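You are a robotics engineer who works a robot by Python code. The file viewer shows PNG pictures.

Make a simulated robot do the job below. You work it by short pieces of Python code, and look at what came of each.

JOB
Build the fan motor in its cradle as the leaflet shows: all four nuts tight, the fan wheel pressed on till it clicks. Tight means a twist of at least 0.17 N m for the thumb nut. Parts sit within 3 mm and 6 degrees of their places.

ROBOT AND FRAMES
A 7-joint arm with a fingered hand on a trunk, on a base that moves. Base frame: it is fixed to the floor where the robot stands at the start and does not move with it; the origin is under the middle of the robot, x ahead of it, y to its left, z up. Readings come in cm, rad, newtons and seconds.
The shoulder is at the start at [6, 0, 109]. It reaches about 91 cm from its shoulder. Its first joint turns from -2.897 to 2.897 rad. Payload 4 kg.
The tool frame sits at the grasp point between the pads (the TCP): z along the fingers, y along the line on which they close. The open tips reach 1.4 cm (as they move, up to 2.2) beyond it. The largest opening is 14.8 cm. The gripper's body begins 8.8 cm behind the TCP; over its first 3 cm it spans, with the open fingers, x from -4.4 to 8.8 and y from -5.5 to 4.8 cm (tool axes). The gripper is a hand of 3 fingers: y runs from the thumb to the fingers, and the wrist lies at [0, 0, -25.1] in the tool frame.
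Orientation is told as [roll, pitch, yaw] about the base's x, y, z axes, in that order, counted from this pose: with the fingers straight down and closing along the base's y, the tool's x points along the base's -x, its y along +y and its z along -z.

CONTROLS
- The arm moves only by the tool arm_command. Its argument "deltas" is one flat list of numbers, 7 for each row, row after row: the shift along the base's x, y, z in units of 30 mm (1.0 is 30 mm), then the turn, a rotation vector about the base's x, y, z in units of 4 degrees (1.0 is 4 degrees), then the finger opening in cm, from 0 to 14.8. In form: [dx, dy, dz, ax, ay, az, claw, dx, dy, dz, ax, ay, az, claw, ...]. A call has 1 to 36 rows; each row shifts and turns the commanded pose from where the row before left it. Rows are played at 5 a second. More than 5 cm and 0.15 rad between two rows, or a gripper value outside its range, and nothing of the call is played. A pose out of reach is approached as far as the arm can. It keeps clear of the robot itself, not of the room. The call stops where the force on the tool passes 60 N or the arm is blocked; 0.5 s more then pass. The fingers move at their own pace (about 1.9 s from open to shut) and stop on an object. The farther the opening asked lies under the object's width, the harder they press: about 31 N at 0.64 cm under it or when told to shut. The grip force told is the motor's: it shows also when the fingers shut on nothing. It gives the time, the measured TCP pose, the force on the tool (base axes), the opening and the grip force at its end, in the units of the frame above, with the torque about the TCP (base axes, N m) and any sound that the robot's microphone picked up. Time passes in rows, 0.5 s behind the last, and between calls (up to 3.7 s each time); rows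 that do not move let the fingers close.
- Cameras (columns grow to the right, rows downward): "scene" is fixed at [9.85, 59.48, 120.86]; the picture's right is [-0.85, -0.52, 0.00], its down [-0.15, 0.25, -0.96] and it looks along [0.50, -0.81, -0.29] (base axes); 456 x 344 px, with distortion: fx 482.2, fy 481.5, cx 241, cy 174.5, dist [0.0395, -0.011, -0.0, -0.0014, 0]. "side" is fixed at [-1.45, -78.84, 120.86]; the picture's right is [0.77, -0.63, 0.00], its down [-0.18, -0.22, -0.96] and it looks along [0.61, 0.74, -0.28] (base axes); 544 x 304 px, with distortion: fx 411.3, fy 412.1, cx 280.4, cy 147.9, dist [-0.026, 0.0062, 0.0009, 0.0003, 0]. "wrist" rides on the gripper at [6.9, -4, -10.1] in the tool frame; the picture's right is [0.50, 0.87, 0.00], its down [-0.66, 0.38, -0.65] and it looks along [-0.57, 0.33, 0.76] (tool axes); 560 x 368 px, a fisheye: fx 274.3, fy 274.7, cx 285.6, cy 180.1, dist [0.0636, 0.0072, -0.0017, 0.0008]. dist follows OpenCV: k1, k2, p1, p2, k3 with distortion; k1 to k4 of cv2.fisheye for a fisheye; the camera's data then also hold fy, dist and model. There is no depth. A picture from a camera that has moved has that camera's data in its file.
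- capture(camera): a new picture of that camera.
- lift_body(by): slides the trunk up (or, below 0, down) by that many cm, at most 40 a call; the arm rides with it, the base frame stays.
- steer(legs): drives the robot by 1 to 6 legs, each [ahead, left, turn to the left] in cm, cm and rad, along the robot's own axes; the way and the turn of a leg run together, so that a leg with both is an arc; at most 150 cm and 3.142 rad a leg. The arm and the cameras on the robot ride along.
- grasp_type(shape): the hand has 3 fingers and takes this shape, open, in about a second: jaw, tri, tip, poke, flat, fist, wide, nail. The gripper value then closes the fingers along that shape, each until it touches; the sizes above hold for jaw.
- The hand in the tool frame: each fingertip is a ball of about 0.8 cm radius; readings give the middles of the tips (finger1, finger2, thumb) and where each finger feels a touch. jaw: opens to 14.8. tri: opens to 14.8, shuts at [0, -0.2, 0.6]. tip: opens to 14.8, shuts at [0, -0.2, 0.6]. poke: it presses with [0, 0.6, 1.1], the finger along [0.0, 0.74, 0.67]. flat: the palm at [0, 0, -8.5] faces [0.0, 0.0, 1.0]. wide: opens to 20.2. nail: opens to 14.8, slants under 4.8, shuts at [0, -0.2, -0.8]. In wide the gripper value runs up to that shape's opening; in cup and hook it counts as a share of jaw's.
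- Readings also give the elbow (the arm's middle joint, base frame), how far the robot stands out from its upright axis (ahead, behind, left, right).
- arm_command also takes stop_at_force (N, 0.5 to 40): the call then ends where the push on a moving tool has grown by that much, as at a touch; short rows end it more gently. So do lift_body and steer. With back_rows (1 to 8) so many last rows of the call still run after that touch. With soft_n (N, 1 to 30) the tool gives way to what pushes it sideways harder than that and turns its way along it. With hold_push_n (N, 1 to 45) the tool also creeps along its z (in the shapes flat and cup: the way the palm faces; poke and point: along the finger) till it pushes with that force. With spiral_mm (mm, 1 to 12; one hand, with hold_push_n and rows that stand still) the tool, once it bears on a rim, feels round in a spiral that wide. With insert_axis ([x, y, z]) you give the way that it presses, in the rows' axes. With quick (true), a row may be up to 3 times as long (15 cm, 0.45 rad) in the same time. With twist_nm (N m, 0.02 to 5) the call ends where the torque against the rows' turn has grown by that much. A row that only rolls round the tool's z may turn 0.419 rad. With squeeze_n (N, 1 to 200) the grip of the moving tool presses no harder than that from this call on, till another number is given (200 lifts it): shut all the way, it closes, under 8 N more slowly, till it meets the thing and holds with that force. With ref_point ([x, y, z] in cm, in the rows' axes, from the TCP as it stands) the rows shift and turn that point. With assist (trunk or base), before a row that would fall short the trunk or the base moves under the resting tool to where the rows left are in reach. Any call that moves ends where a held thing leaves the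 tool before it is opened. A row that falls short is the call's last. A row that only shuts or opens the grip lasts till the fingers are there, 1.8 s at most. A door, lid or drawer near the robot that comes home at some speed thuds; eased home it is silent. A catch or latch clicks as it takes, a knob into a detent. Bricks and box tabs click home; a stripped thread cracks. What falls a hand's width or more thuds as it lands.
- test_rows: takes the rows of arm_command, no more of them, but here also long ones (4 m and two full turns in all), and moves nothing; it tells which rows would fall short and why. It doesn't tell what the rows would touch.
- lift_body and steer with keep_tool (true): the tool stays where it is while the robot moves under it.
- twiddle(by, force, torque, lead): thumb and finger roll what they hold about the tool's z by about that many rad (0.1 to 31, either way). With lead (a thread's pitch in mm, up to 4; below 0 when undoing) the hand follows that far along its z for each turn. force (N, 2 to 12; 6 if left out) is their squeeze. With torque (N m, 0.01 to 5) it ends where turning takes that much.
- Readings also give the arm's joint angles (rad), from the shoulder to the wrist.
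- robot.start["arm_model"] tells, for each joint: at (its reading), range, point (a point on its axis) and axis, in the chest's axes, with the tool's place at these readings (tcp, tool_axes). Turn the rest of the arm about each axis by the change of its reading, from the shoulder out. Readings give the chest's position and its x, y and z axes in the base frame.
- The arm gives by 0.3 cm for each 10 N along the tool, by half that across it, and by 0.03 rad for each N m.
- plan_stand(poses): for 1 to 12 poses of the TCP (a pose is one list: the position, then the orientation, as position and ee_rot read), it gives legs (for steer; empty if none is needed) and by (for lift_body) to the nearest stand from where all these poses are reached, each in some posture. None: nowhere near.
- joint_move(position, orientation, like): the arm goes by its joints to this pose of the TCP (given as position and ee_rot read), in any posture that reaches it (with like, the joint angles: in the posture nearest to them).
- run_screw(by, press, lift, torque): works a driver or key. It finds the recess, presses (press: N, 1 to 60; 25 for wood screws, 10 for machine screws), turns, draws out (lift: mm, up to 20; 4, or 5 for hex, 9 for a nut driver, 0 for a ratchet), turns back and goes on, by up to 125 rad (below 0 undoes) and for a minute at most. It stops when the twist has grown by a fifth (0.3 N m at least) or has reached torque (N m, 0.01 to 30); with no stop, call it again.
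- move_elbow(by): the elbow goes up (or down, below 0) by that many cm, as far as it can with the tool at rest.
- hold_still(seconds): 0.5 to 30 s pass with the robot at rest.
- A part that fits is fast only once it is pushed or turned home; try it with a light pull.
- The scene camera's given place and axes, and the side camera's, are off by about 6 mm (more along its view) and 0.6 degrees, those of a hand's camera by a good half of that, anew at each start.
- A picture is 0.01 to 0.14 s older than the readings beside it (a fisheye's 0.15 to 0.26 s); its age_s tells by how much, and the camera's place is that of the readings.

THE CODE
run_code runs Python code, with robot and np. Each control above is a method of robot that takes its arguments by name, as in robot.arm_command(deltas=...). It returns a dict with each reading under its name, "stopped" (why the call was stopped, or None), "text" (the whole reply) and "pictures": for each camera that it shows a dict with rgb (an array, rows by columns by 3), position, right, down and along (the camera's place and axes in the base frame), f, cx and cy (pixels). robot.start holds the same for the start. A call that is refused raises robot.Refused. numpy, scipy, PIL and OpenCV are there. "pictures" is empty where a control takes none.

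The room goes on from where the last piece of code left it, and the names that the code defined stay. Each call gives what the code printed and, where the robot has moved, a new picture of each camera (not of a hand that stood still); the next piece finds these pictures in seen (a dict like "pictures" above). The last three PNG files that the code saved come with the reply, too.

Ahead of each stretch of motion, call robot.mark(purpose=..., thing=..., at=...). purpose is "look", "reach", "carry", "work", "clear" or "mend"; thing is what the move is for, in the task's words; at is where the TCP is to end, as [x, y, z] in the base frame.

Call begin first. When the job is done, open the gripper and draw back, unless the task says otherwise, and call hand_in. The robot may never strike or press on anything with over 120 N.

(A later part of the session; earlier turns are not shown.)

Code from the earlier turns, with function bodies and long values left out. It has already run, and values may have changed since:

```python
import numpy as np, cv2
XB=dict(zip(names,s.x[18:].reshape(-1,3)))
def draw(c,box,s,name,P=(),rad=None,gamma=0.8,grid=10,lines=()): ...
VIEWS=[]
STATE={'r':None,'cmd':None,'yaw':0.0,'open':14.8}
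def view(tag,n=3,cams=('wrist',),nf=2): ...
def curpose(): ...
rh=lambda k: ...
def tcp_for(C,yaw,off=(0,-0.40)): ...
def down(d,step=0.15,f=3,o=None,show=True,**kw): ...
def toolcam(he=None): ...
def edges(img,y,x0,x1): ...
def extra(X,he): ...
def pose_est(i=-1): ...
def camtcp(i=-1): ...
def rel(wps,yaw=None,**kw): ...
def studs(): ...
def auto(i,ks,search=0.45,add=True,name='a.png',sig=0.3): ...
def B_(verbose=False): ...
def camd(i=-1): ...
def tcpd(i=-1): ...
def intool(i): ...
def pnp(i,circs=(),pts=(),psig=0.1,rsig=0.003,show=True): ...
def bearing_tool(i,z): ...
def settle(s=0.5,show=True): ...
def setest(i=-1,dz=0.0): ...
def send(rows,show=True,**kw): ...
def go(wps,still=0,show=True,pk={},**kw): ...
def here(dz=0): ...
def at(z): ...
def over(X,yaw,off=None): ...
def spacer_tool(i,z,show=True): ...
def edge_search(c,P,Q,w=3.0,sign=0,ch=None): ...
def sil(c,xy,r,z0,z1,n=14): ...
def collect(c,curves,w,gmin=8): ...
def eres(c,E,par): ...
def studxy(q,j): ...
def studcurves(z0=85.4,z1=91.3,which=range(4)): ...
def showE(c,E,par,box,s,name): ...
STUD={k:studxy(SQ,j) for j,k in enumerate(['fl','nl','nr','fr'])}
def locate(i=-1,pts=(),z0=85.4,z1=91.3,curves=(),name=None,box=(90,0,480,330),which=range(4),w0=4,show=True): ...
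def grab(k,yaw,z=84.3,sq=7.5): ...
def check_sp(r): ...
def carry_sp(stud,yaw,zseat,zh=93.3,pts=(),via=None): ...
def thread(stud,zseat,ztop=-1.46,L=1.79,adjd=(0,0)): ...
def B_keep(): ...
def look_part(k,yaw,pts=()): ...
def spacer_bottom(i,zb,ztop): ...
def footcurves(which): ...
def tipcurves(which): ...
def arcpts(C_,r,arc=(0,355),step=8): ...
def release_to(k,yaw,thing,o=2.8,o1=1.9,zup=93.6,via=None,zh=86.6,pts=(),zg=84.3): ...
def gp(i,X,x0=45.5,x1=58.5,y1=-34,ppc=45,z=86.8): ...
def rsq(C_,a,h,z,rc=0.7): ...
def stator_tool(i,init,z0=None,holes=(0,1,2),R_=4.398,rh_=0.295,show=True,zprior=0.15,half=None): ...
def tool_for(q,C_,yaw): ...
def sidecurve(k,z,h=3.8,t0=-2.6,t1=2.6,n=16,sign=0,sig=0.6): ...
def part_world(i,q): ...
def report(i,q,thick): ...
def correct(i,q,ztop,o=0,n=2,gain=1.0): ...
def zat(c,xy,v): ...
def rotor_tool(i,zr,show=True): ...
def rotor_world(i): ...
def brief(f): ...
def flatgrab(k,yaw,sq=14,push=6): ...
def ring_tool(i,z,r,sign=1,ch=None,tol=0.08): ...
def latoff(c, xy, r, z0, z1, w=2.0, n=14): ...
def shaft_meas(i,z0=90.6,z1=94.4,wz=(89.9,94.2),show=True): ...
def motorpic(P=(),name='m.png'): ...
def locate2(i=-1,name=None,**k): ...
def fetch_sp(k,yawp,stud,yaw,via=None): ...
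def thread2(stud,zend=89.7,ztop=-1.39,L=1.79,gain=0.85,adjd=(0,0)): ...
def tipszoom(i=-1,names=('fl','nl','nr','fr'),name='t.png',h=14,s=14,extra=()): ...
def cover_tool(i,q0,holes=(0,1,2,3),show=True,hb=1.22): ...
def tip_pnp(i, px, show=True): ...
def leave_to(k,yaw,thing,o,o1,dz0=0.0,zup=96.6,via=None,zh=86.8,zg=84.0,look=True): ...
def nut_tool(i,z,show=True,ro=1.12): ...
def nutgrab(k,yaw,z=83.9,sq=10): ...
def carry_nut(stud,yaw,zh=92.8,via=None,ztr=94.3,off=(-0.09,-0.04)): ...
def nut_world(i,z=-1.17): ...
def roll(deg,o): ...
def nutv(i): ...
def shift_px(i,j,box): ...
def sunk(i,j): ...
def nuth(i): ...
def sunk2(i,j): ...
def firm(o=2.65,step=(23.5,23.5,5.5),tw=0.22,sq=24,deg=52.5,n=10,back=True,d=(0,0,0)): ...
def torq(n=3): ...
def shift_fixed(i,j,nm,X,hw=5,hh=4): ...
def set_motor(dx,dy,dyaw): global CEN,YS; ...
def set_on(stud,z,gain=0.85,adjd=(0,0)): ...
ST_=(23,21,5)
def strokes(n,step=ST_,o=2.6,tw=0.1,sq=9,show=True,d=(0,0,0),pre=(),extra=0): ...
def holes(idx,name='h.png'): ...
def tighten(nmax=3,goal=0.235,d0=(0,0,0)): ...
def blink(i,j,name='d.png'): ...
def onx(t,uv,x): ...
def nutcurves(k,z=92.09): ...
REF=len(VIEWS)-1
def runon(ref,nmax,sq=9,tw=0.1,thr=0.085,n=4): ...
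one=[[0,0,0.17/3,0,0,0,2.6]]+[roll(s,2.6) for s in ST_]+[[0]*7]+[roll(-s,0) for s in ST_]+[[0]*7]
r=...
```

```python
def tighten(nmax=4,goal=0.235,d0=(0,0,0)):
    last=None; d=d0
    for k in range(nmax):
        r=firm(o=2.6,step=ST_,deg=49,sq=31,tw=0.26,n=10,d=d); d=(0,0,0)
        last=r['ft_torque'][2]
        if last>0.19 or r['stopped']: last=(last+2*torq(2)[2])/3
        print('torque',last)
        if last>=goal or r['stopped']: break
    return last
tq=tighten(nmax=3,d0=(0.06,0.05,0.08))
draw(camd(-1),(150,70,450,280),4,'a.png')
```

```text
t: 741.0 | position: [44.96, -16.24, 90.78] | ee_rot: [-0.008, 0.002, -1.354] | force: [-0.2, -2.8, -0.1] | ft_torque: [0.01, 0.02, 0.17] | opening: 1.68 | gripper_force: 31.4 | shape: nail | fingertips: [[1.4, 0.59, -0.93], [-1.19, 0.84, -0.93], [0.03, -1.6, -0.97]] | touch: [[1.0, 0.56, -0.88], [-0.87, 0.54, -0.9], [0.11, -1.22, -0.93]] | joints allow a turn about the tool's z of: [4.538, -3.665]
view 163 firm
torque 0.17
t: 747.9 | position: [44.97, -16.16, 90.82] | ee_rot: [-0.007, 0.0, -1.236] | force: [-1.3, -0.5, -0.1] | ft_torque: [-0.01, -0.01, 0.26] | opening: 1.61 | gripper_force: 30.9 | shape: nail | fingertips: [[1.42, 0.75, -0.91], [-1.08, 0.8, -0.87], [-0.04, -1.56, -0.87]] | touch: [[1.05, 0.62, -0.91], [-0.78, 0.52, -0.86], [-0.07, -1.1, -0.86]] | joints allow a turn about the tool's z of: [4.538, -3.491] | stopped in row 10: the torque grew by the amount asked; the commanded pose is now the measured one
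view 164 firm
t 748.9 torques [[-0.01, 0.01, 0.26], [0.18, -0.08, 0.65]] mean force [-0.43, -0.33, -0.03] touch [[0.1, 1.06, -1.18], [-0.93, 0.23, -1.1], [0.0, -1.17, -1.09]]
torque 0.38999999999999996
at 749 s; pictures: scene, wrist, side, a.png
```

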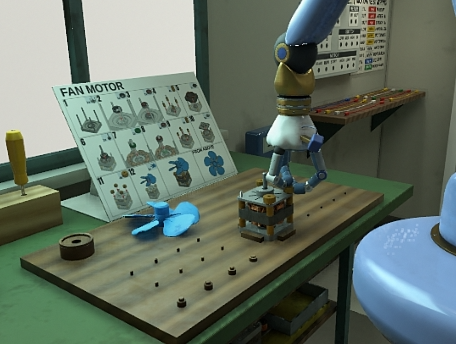

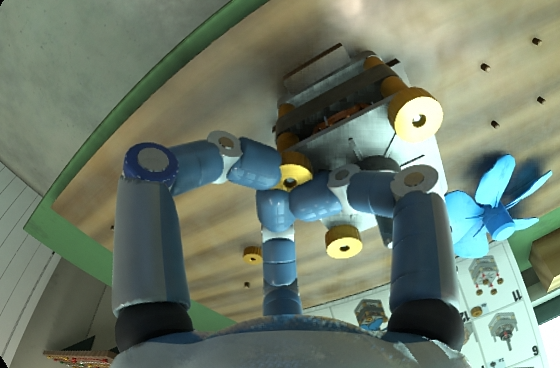

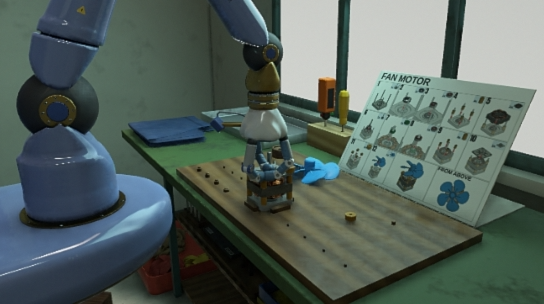

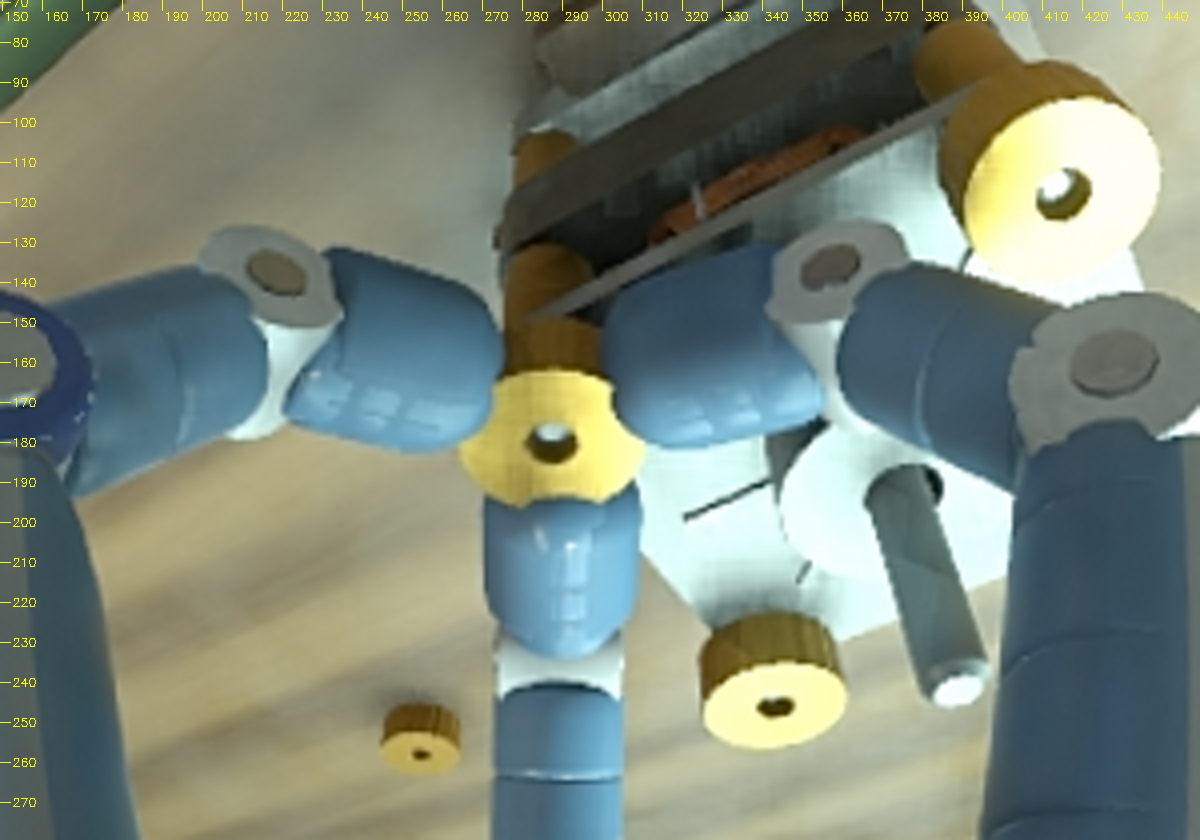

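```python
print(STATE['r']['text'])
view('slid',4,cams=('wrist','side','scene'))
draw(camd(-1),(150,70,450,280),4,'a.png')
motorpic([[*STUD[k],92.09] for k in STUD])
blink(149,len(VIEWS)-1)
```

```text
t: 748.9
position: [45.02, -16.12, 90.7]
ee_rot: [-0.005, 0.005, -1.232]
force: [-1.0, -5.3, -0.2]
mean force: [-0.43, -0.33, -0.03]
ft_torque: [0.18, -0.08, 0.65]
opening: 1.43
gripper_force: 30.5
shape: nail
fingertips: [[0.23, 1.07, -1.38], [-1.06, 0.35, -1.23], [0.01, -1.22, -1.1]]
touch: [[0.1, 1.06, -1.18], [-0.93, 0.23, -1.1], [0.0, -1.17, -1.09]]
joint angles: [0.229, 0.286, 0.017, 2.244, -0.009, 0.616, -0.543]
elbow: [23.94, -11.83, 140.15]
trunk travel left (down, up): [-52.5, 6.5]
robot x, y, heading: [5.12, -8.81, -0.002]
stands out: [45.1, 33.7, 31.6, 31.7]
chest position: [5.56, -8.86, 109.0]
chest axes: [[1.0, 0.0002, -0.0003], [-0.0002, 1.0, 0.0], [0.0003, 0.0, 1.0]]
view 165 slid
at 749 s; pictures: a.png, m.png, d.png
```

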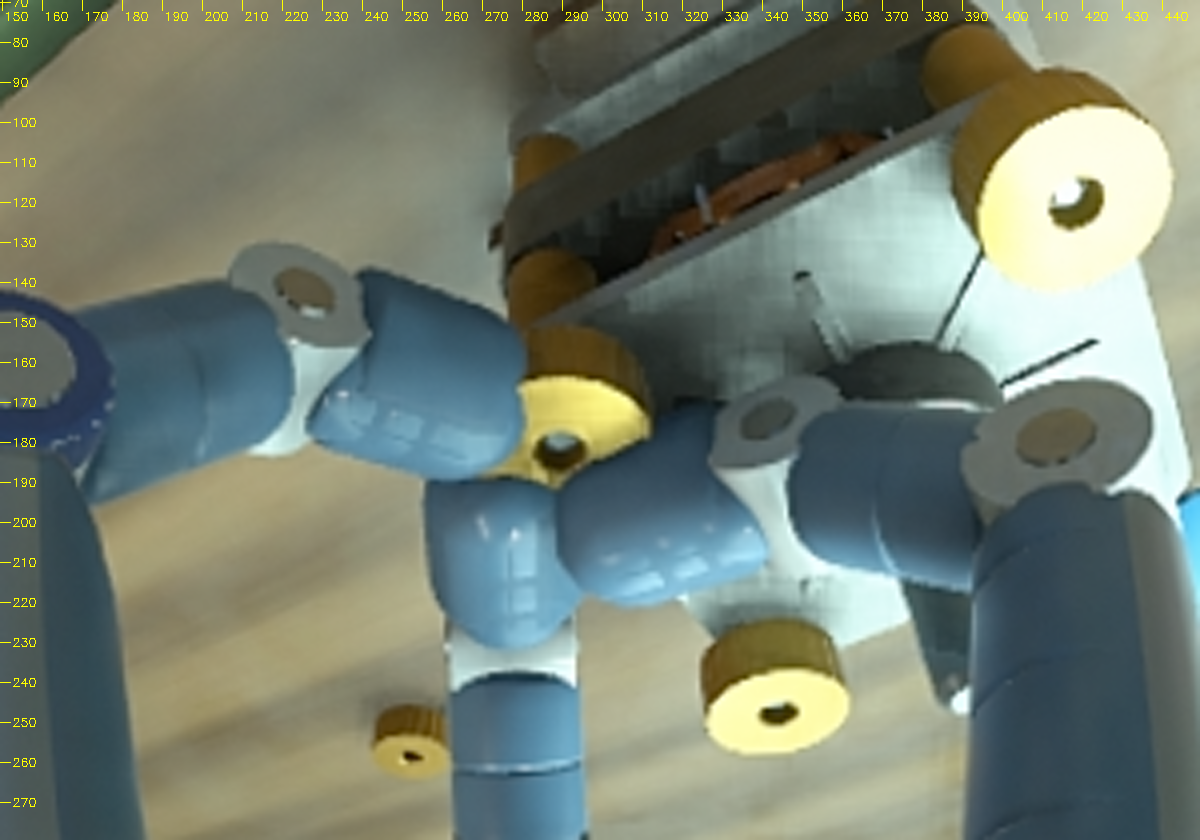

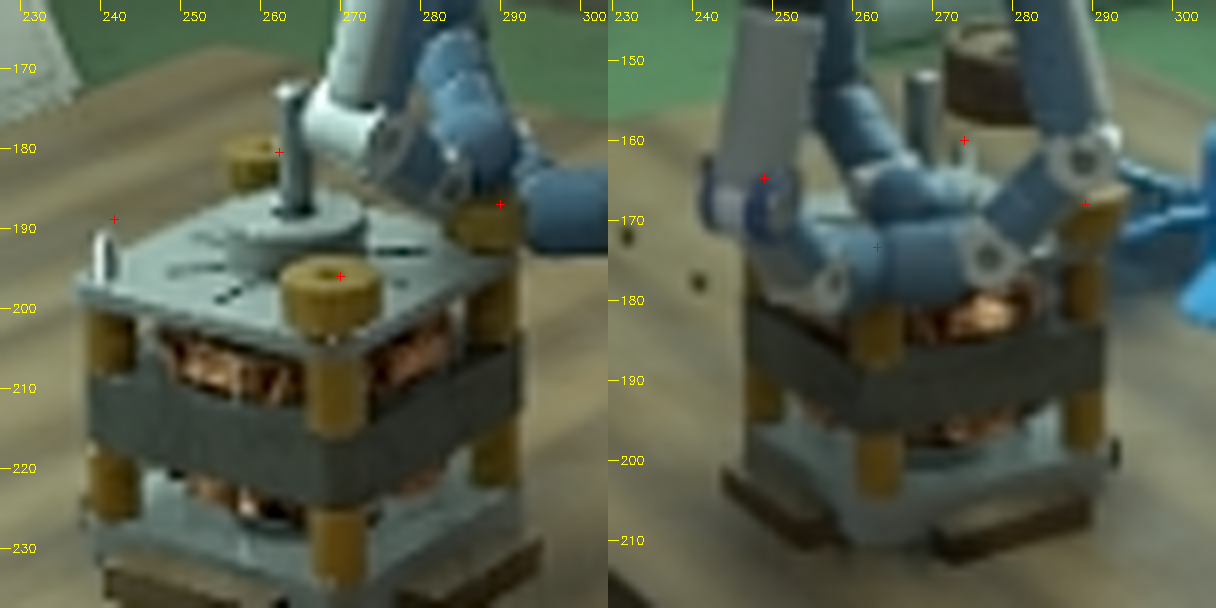

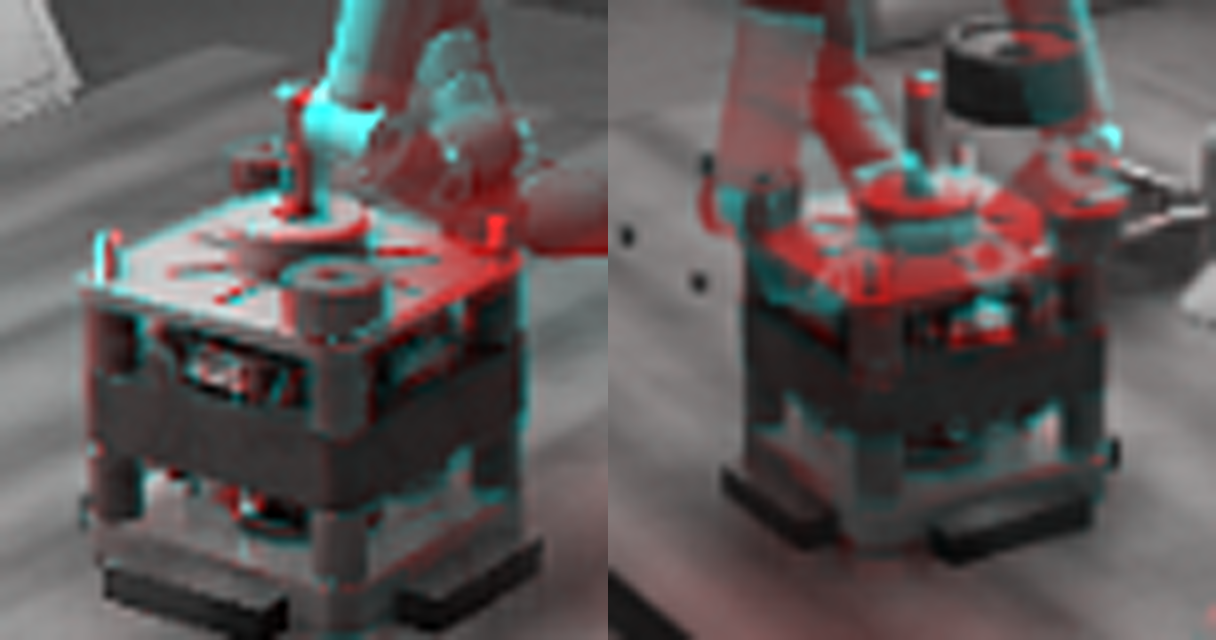

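```python
robot.mark(purpose='mend',thing='thumb nut',at=[45.0,-16.15,90.95])
r=send([[0,0,0,0,0,0,2.6],[0,0,0.12/3,0,0,0,2.6],[0,0,0,0,0,0,2.6],[0,0,0,0,0,0,2.6]],squeeze_n=20)
view('released',4,cams=('wrist','side','scene'))
draw(camd(-1),(150,70,450,280),4,'a.png')
motorpic([[*STUD[k],92.09] for k in STUD])
blink(149,len(VIEWS)-1)
```

```text
t: 752.7 | position: [45.01, -16.28, 90.95] | ee_rot: [-0.007, 0.0, -1.242] | force: [0.0, 0.2, 0.4] | mean force: [0.06, 0.13, -0.17] | ft_torque: [0.01, 0.03, -0.01] | opening: 2.72 | gripper_force: 0.0 | shape: nail | fingertips: [[1.77, 1.01, -0.72], [-1.8, 1.07, -0.78], [-0.02, -2.12, -0.77]] | joints allow a turn about the tool's z of: [4.538, -3.491]
view 166 released
at 753 s; pictures: scene, wrist, side, a.png, m.png, d.png
```

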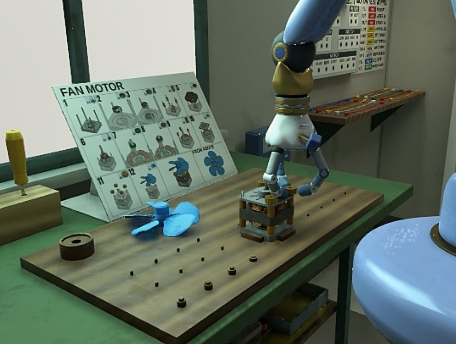

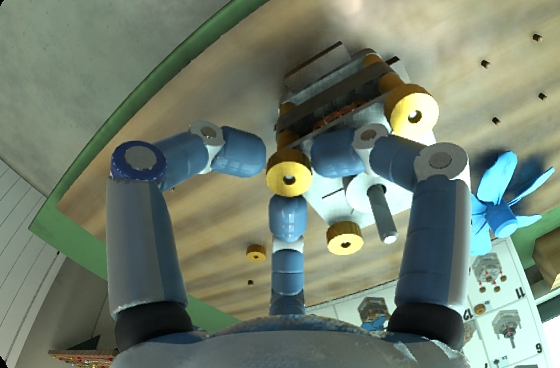

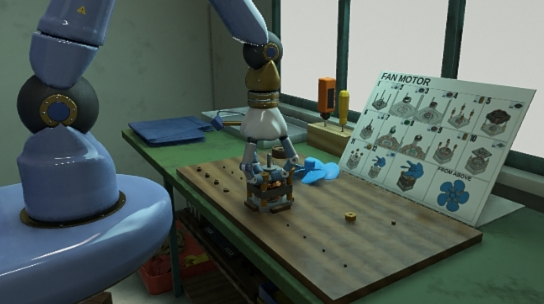

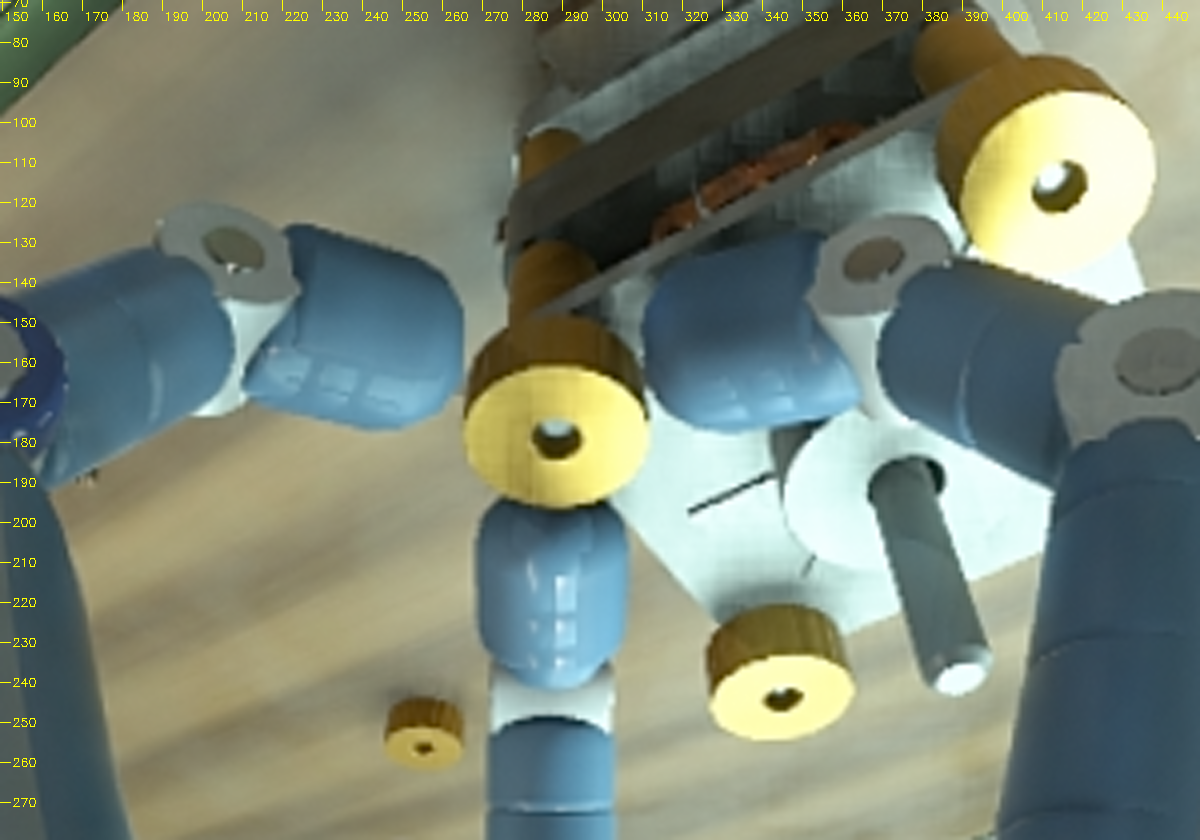

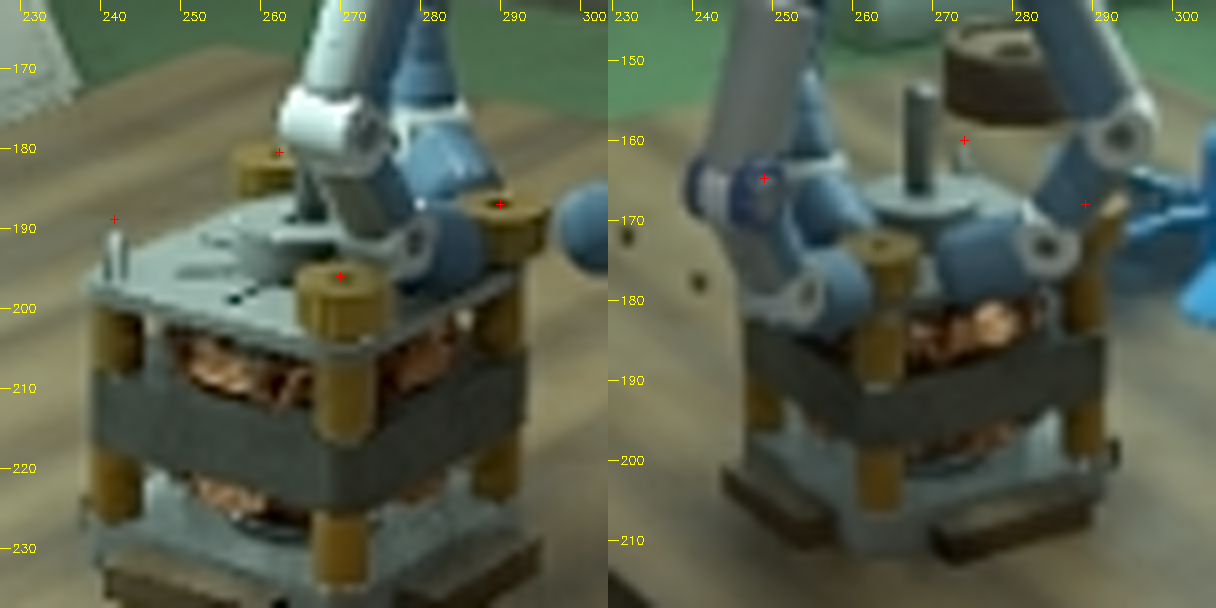

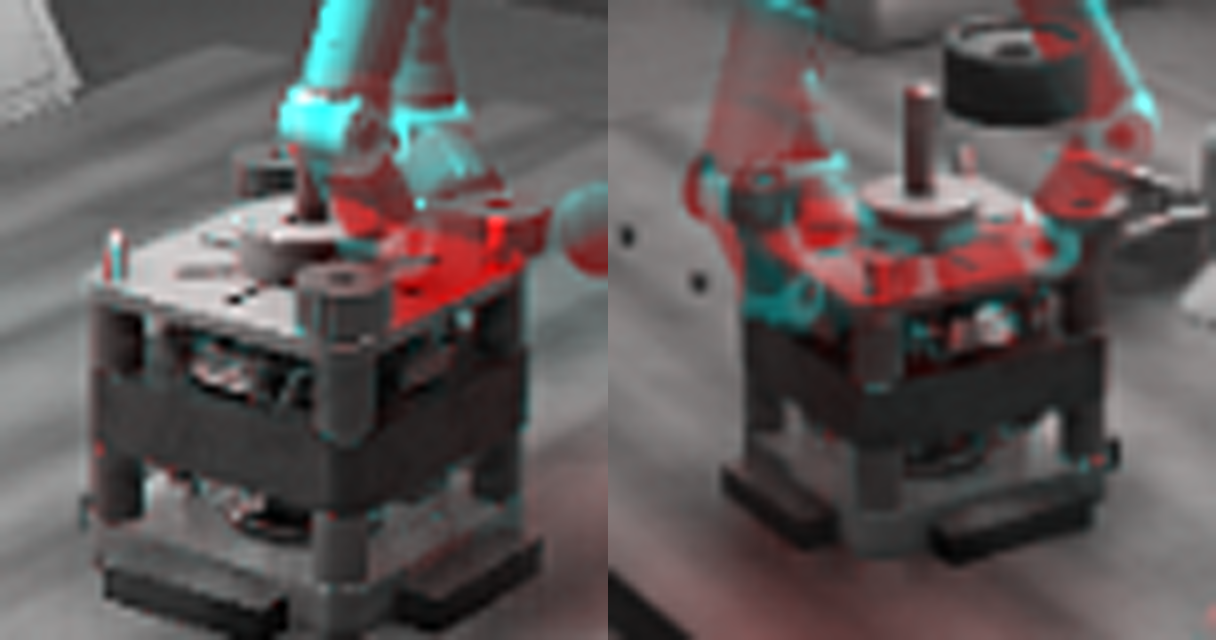

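```python
robot.mark(purpose='work',thing='thumb nut',at=[45.0,-16.15,90.95])
send([roll(20,2.6),[0.03/3,0.03/3,0.04/3,0,0,6/4,2.6],[0]*7],False,squeeze_n=26)
y0=np.degrees(STATE['r']['ee_rot'][2]); t0=STATE['r']['ft_torque']
r=send([roll(-3.5,0)]*9+[[0]*7],twist_nm=0.22,squeeze_n=26)
print('turned',y0-np.degrees(r['ee_rot'][2]),'t0',t0)
view('check nr',2)
r2=send([[0,0,0,0,0,0,2.6]],False)
draw(camd(-1),(150,70,450,280),4,'a.png')
```

```text
t: 757.6 | position: [45.08, -16.13, 90.82] | ee_rot: [-0.01, 0.001, -1.321] | force: [-0.5, -0.1, 0.4] | ft_torque: [0.04, 0.0, 0.29] | opening: 1.71 | gripper_force: 26.2 | shape: nail | fingertips: [[1.47, 0.51, -0.84], [-1.09, 0.93, -1.06], [-0.03, -1.56, -0.9]] | touch: [[0.98, 0.26, -0.84], [-0.8, 0.52, -1.0], [0.13, -1.27, -0.9]] | joints allow a turn about the tool's z of: [4.538, -3.491] | stopped in row 10: the torque grew by the amount asked; the commanded pose is now the measured one
turned 30.538650480472874 t0 [0.01, 0.0, 0.0]
view 167 check nr
at 759 s; pictures: scene, wrist, side, a.png
```

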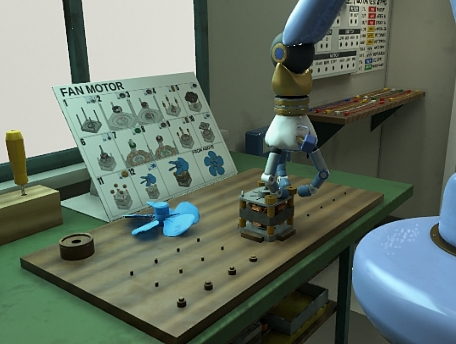

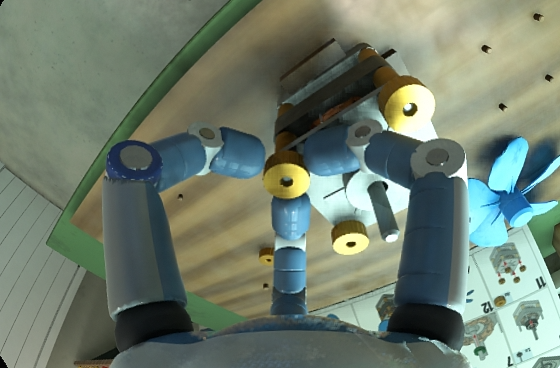

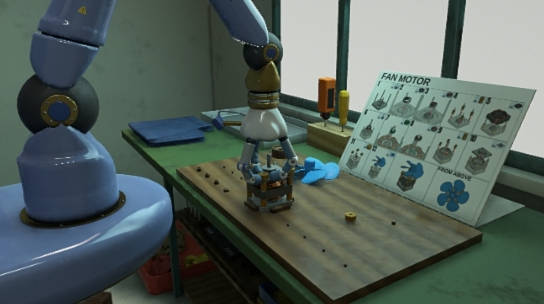

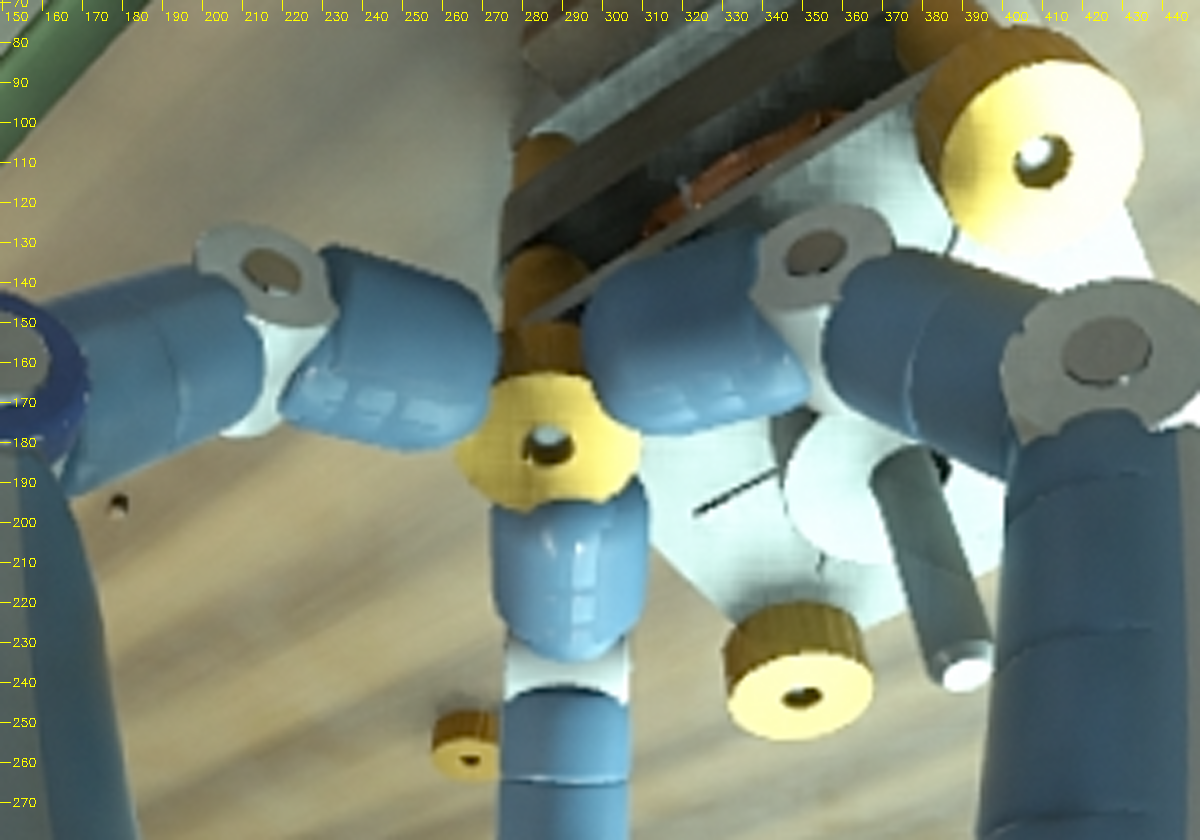

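```python
def leave_to(k,yaw,thing,o,o1=None,dz0=0.0,zup=96.6,via=None,zh=86.8,zg=84.0,look=True):
    b=XB[k]
    robot.mark(purpose='clear',thing=STATE.get('thing','part'),at=[float(x) for x in at(zup)])
    if o1 is not None: send([[0,0,dz0/3,0,0,0,o1],[0,0,0.1,0,0,0,o1]],False)
    robot.mark(purpose='reach',thing=thing,at=[float(b[0]),float(b[1]),zg]); STATE['thing']=thing
    p=here(); xy=over(b,yaw); dd=xy-p[:2]; L=np.linalg.norm(dd)
    if via is None: via=[*(p[:2]+dd*min(0.85,max(0.5,10/L))),zup]
    go([dict(p=at(p[2]+2.2),v=10,rnd=0.1),dict(p=at(zup+0.6),o=o,v=13,rnd=1.5),dict(p=via,yaw=yaw,v=22,rnd=3),dict(p=[*xy,zh+3.2],v=22,rnd=2),dict(p=[*xy,zh],v=8)],still=3)
    view('above '+k,3,cams=('wrist','side','scene'))
    if look: look_part(k,yaw)
p,R=curpose(); STATE['est']=(np.array([45.04,-16.16,90.87]),R); STATE['open']=2.6
leave_to('nut3',-20,'thumb nut',3.5,None,zup=96.2,zh=86.8)
draw(camd(-1),(200,70,370,220),6,'a.png',P=[XB['nut3']])
motorpic([[*STUD[k],92.09] for k in STUD])
```

```text
t: 763.0 | position: [55.7, -30.12, 86.76] | ee_rot: [-0.001, 0.001, -0.355] | force: [-0.3, -0.1, 0.9] | mean force: [0.21, 0.06, -0.16] | ft_torque: [0.02, 0.01, 0.02] | opening: 3.28 | gripper_force: 0.2 | shape: nail | fingertips: [[2.23, 1.18, -0.81], [-2.14, 1.17, -0.76], [0.05, -2.53, -0.82]] | joints allow a turn about the tool's z of: [5.411, -2.094]
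rows 20 err [-0.05 -0.01 -0.04] rot err deg [-0.03  0.07 -0.34]
view 168 above nut3
locate 168 [ 0.    -0.02  -0.002 -0.     0.    -0.   ] n 0 med None [array([-0., -0.])] tcp [ 55.694 -30.141  86.597] tilt [-0.004  0.   ]
part [ 55.814 -30.102  85.097] 0.30674164533899706 [-0.038 -0.006  0.   ]
off [0.018 0.023]
at 763 s; pictures: scene, wrist, side, a.png, m.png
```

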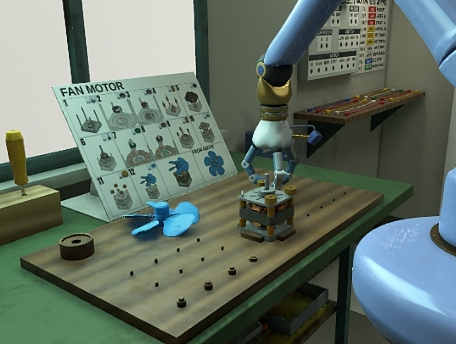

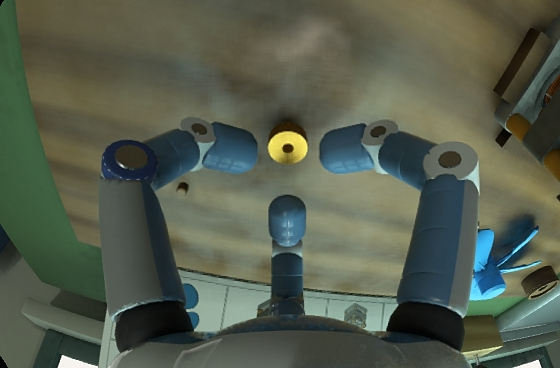

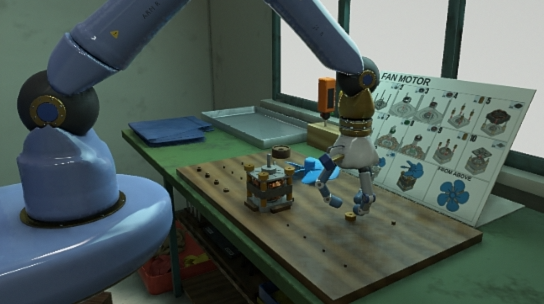

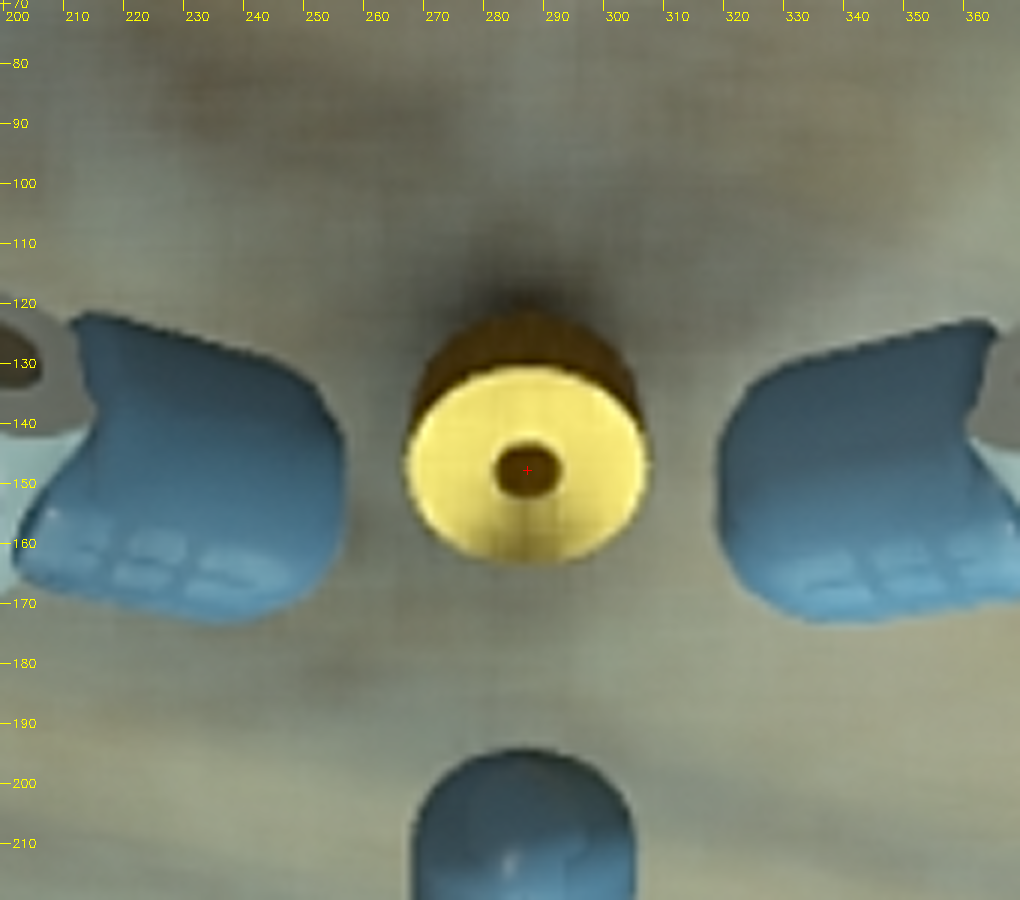

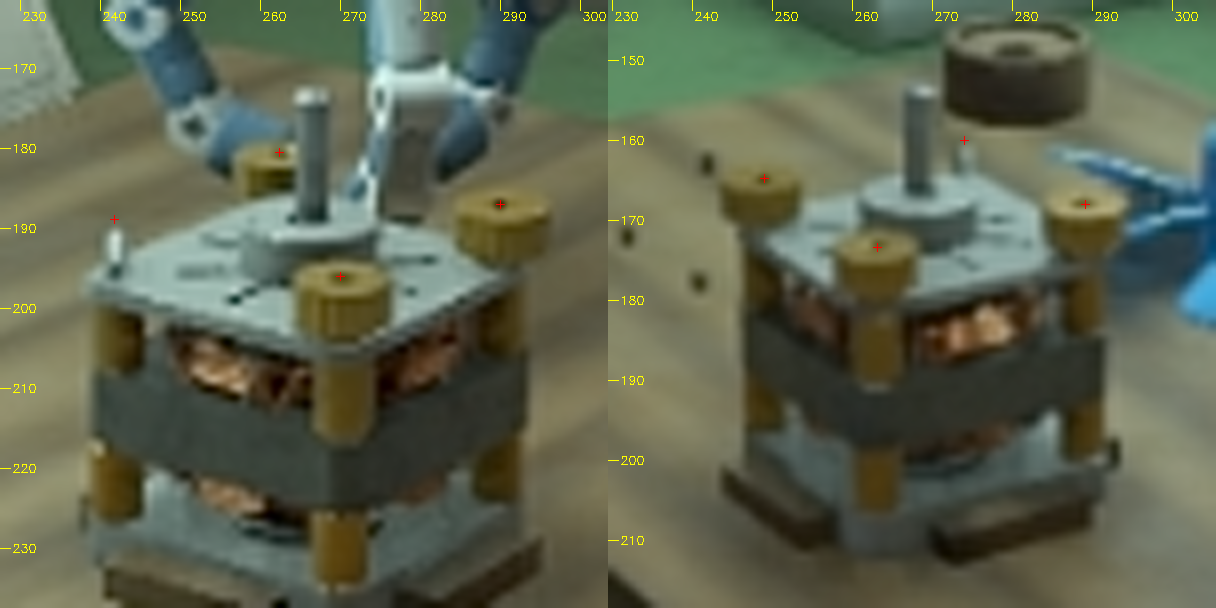

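```python
r=nutgrab('nut3',-20,z=83.92)
for z in(-1.17,-1.27): nut_tool(-1,z,ro=1.07)
zshut=(r['position'][2],tcpd(-1)[0][2]); print(zshut)
ok=1.6<r['opening']<2.2 and all(x is not None for x in r['touch']); print(ok)
if ok:
    carry_nut('fl',31.0,ztr=96.0,via=[54.6,-22.5,96.2])
    locate(-1,which=[],curves=studcurves(90.9,91.6,[0])+nutcurves('nl')+nutcurves('fr')+nutcurves('nr'),name='b.png',box=(150,0,480,230))
    print(nut_world(-1,-1.25),STUD['fl'])
    tipszoom(-1,('fl',),extra=[[*STUD[k],92.09] for k in('fr','nr')])
```

```text
t: 766.1 | position: [55.67, -30.01, 83.83] | ee_rot: [0.0, 0.001, -0.344] | force: [-0.4, 0.2, 0.5] | mean force: [-0.11, -0.12, 0.11] | ft_torque: [-0.02, -0.01, 0.02] | opening: 1.82 | gripper_force: 7.5 | shape: nail | fingertips: [[1.47, 0.8, -0.78], [-1.35, 0.82, -0.9], [-0.02, -1.67, -0.85]] | touch: [[0.93, 0.54, -0.79], [-0.94, 0.44, -0.84], [0.06, -1.11, -0.9]] | joints allow a turn about the tool's z of: [5.411, -2.094]
view 169 nut3 shut
nut hole [-0.1   -0.005 -1.17 ] 0.31 outer [-0.109 -0.003 -1.17 ] 1.082 0.007
nut hole [-0.024 -0.047 -1.27 ] 0.307 outer [-0.034 -0.047 -1.27 ] 1.071 0.008
(83.83, np.float64(83.92430920485963))
True
t: 770.4 | position: [51.68, -10.66, 93.04] | ee_rot: [0.003, -0.001, 0.543] | force: [-0.3, 0.2, 0.0] | mean force: [-0.08, 0.19, -0.37] | ft_torque: [0.02, 0.02, -0.01] | opening: 1.79 | gripper_force: 6.8 | shape: nail | fingertips: [[1.42, 0.72, -0.77], [-1.38, 0.7, -0.79], [0.0, -1.82, -0.92]] | touch: [[0.94, 0.47, -0.79], [-0.85, 0.41, -0.79], [-0.02, -1.23, -0.89]] | joints allow a turn about the tool's z of: [6.109, -1.745]
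rows 21 err [-0.25  0.15  0.24] rot err deg [0.18 0.04 0.11]
view 170 nut over fl
locate 170 [ 0.095 -0.251 -0.047  0.001  0.     0.001] n 107 med 0.35 [] tcp [ 51.848 -10.821  92.95 ] tilt [0.    0.001]
(array([ 51.938, -10.867,  92.9  ]), array([-0.053, -0.086, -1.25 ]), np.float64(1.0621297621030288)) [ 52.03 -10.8 ]
[284.4 151.2]
[230.3  42.1]
[375.9  -9.5]
at 770 s; pictures: scene, wrist, side, b.png, t.png
```

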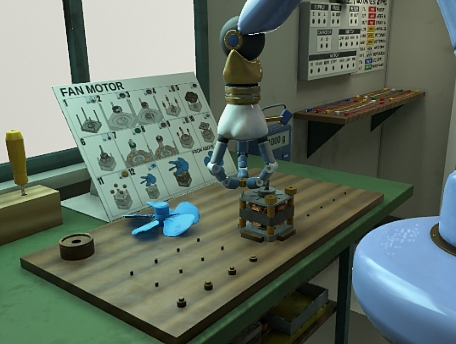

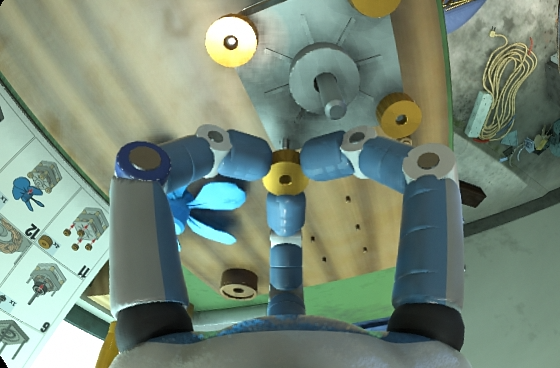

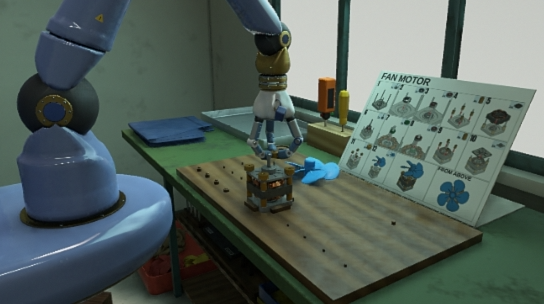

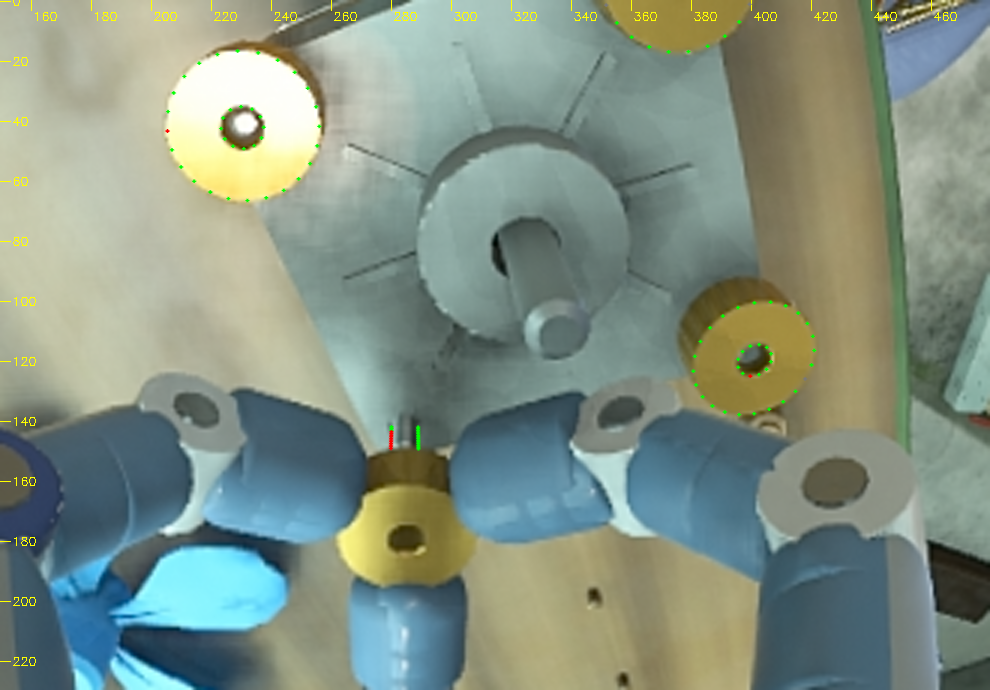

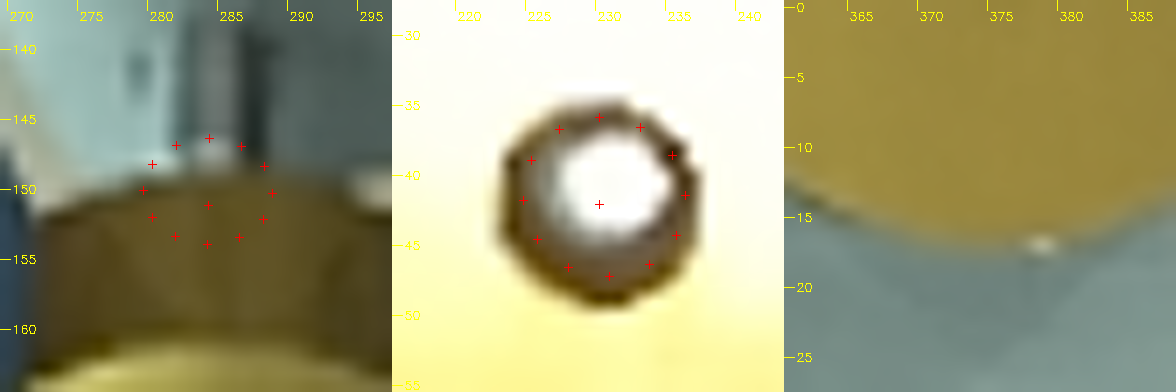

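```python
r=set_on('fl',-1.22)
print(nuth(-1))
draw(camd(-1),(150,40,450,250),4,'a.png')
motorpic([[*STUD['fl'],z] for z in(90.79,92.09)])
```

```text
[ 51.953 -10.846  92.87 ] [-0.077 -0.076 -1.22 ] 1.0646912031494697 [0.066 0.039]
t: 772.9 | position: [51.81, -10.71, 91.41] | ee_rot: [0.003, -0.001, 0.543] | force: [-1.7, 1.0, -0.7] | ft_torque: [0.04, -0.03, -0.01] | opening: 1.55 | gripper_force: 9.6 | shape: nail | fingertips: [[1.3, 0.6, -0.91], [-1.33, 0.75, -0.95], [0.02, -1.66, -0.79]] | touch: [[0.92, 0.42, -0.83], [-0.88, 0.49, -0.42], [-0.06, -1.16, -0.47]] | joints allow a turn about the tool's z of: [6.109, -1.745] | stopped in row 10: the force on the tool changed by as much as was asked; the commanded pose now lies on the row's line, as far along as the tool got
view 171 nut on fl
nut top by reading 92.63
[283.62 178.75]
at 773 s; pictures: scene, wrist, side, a.png, m.png
```

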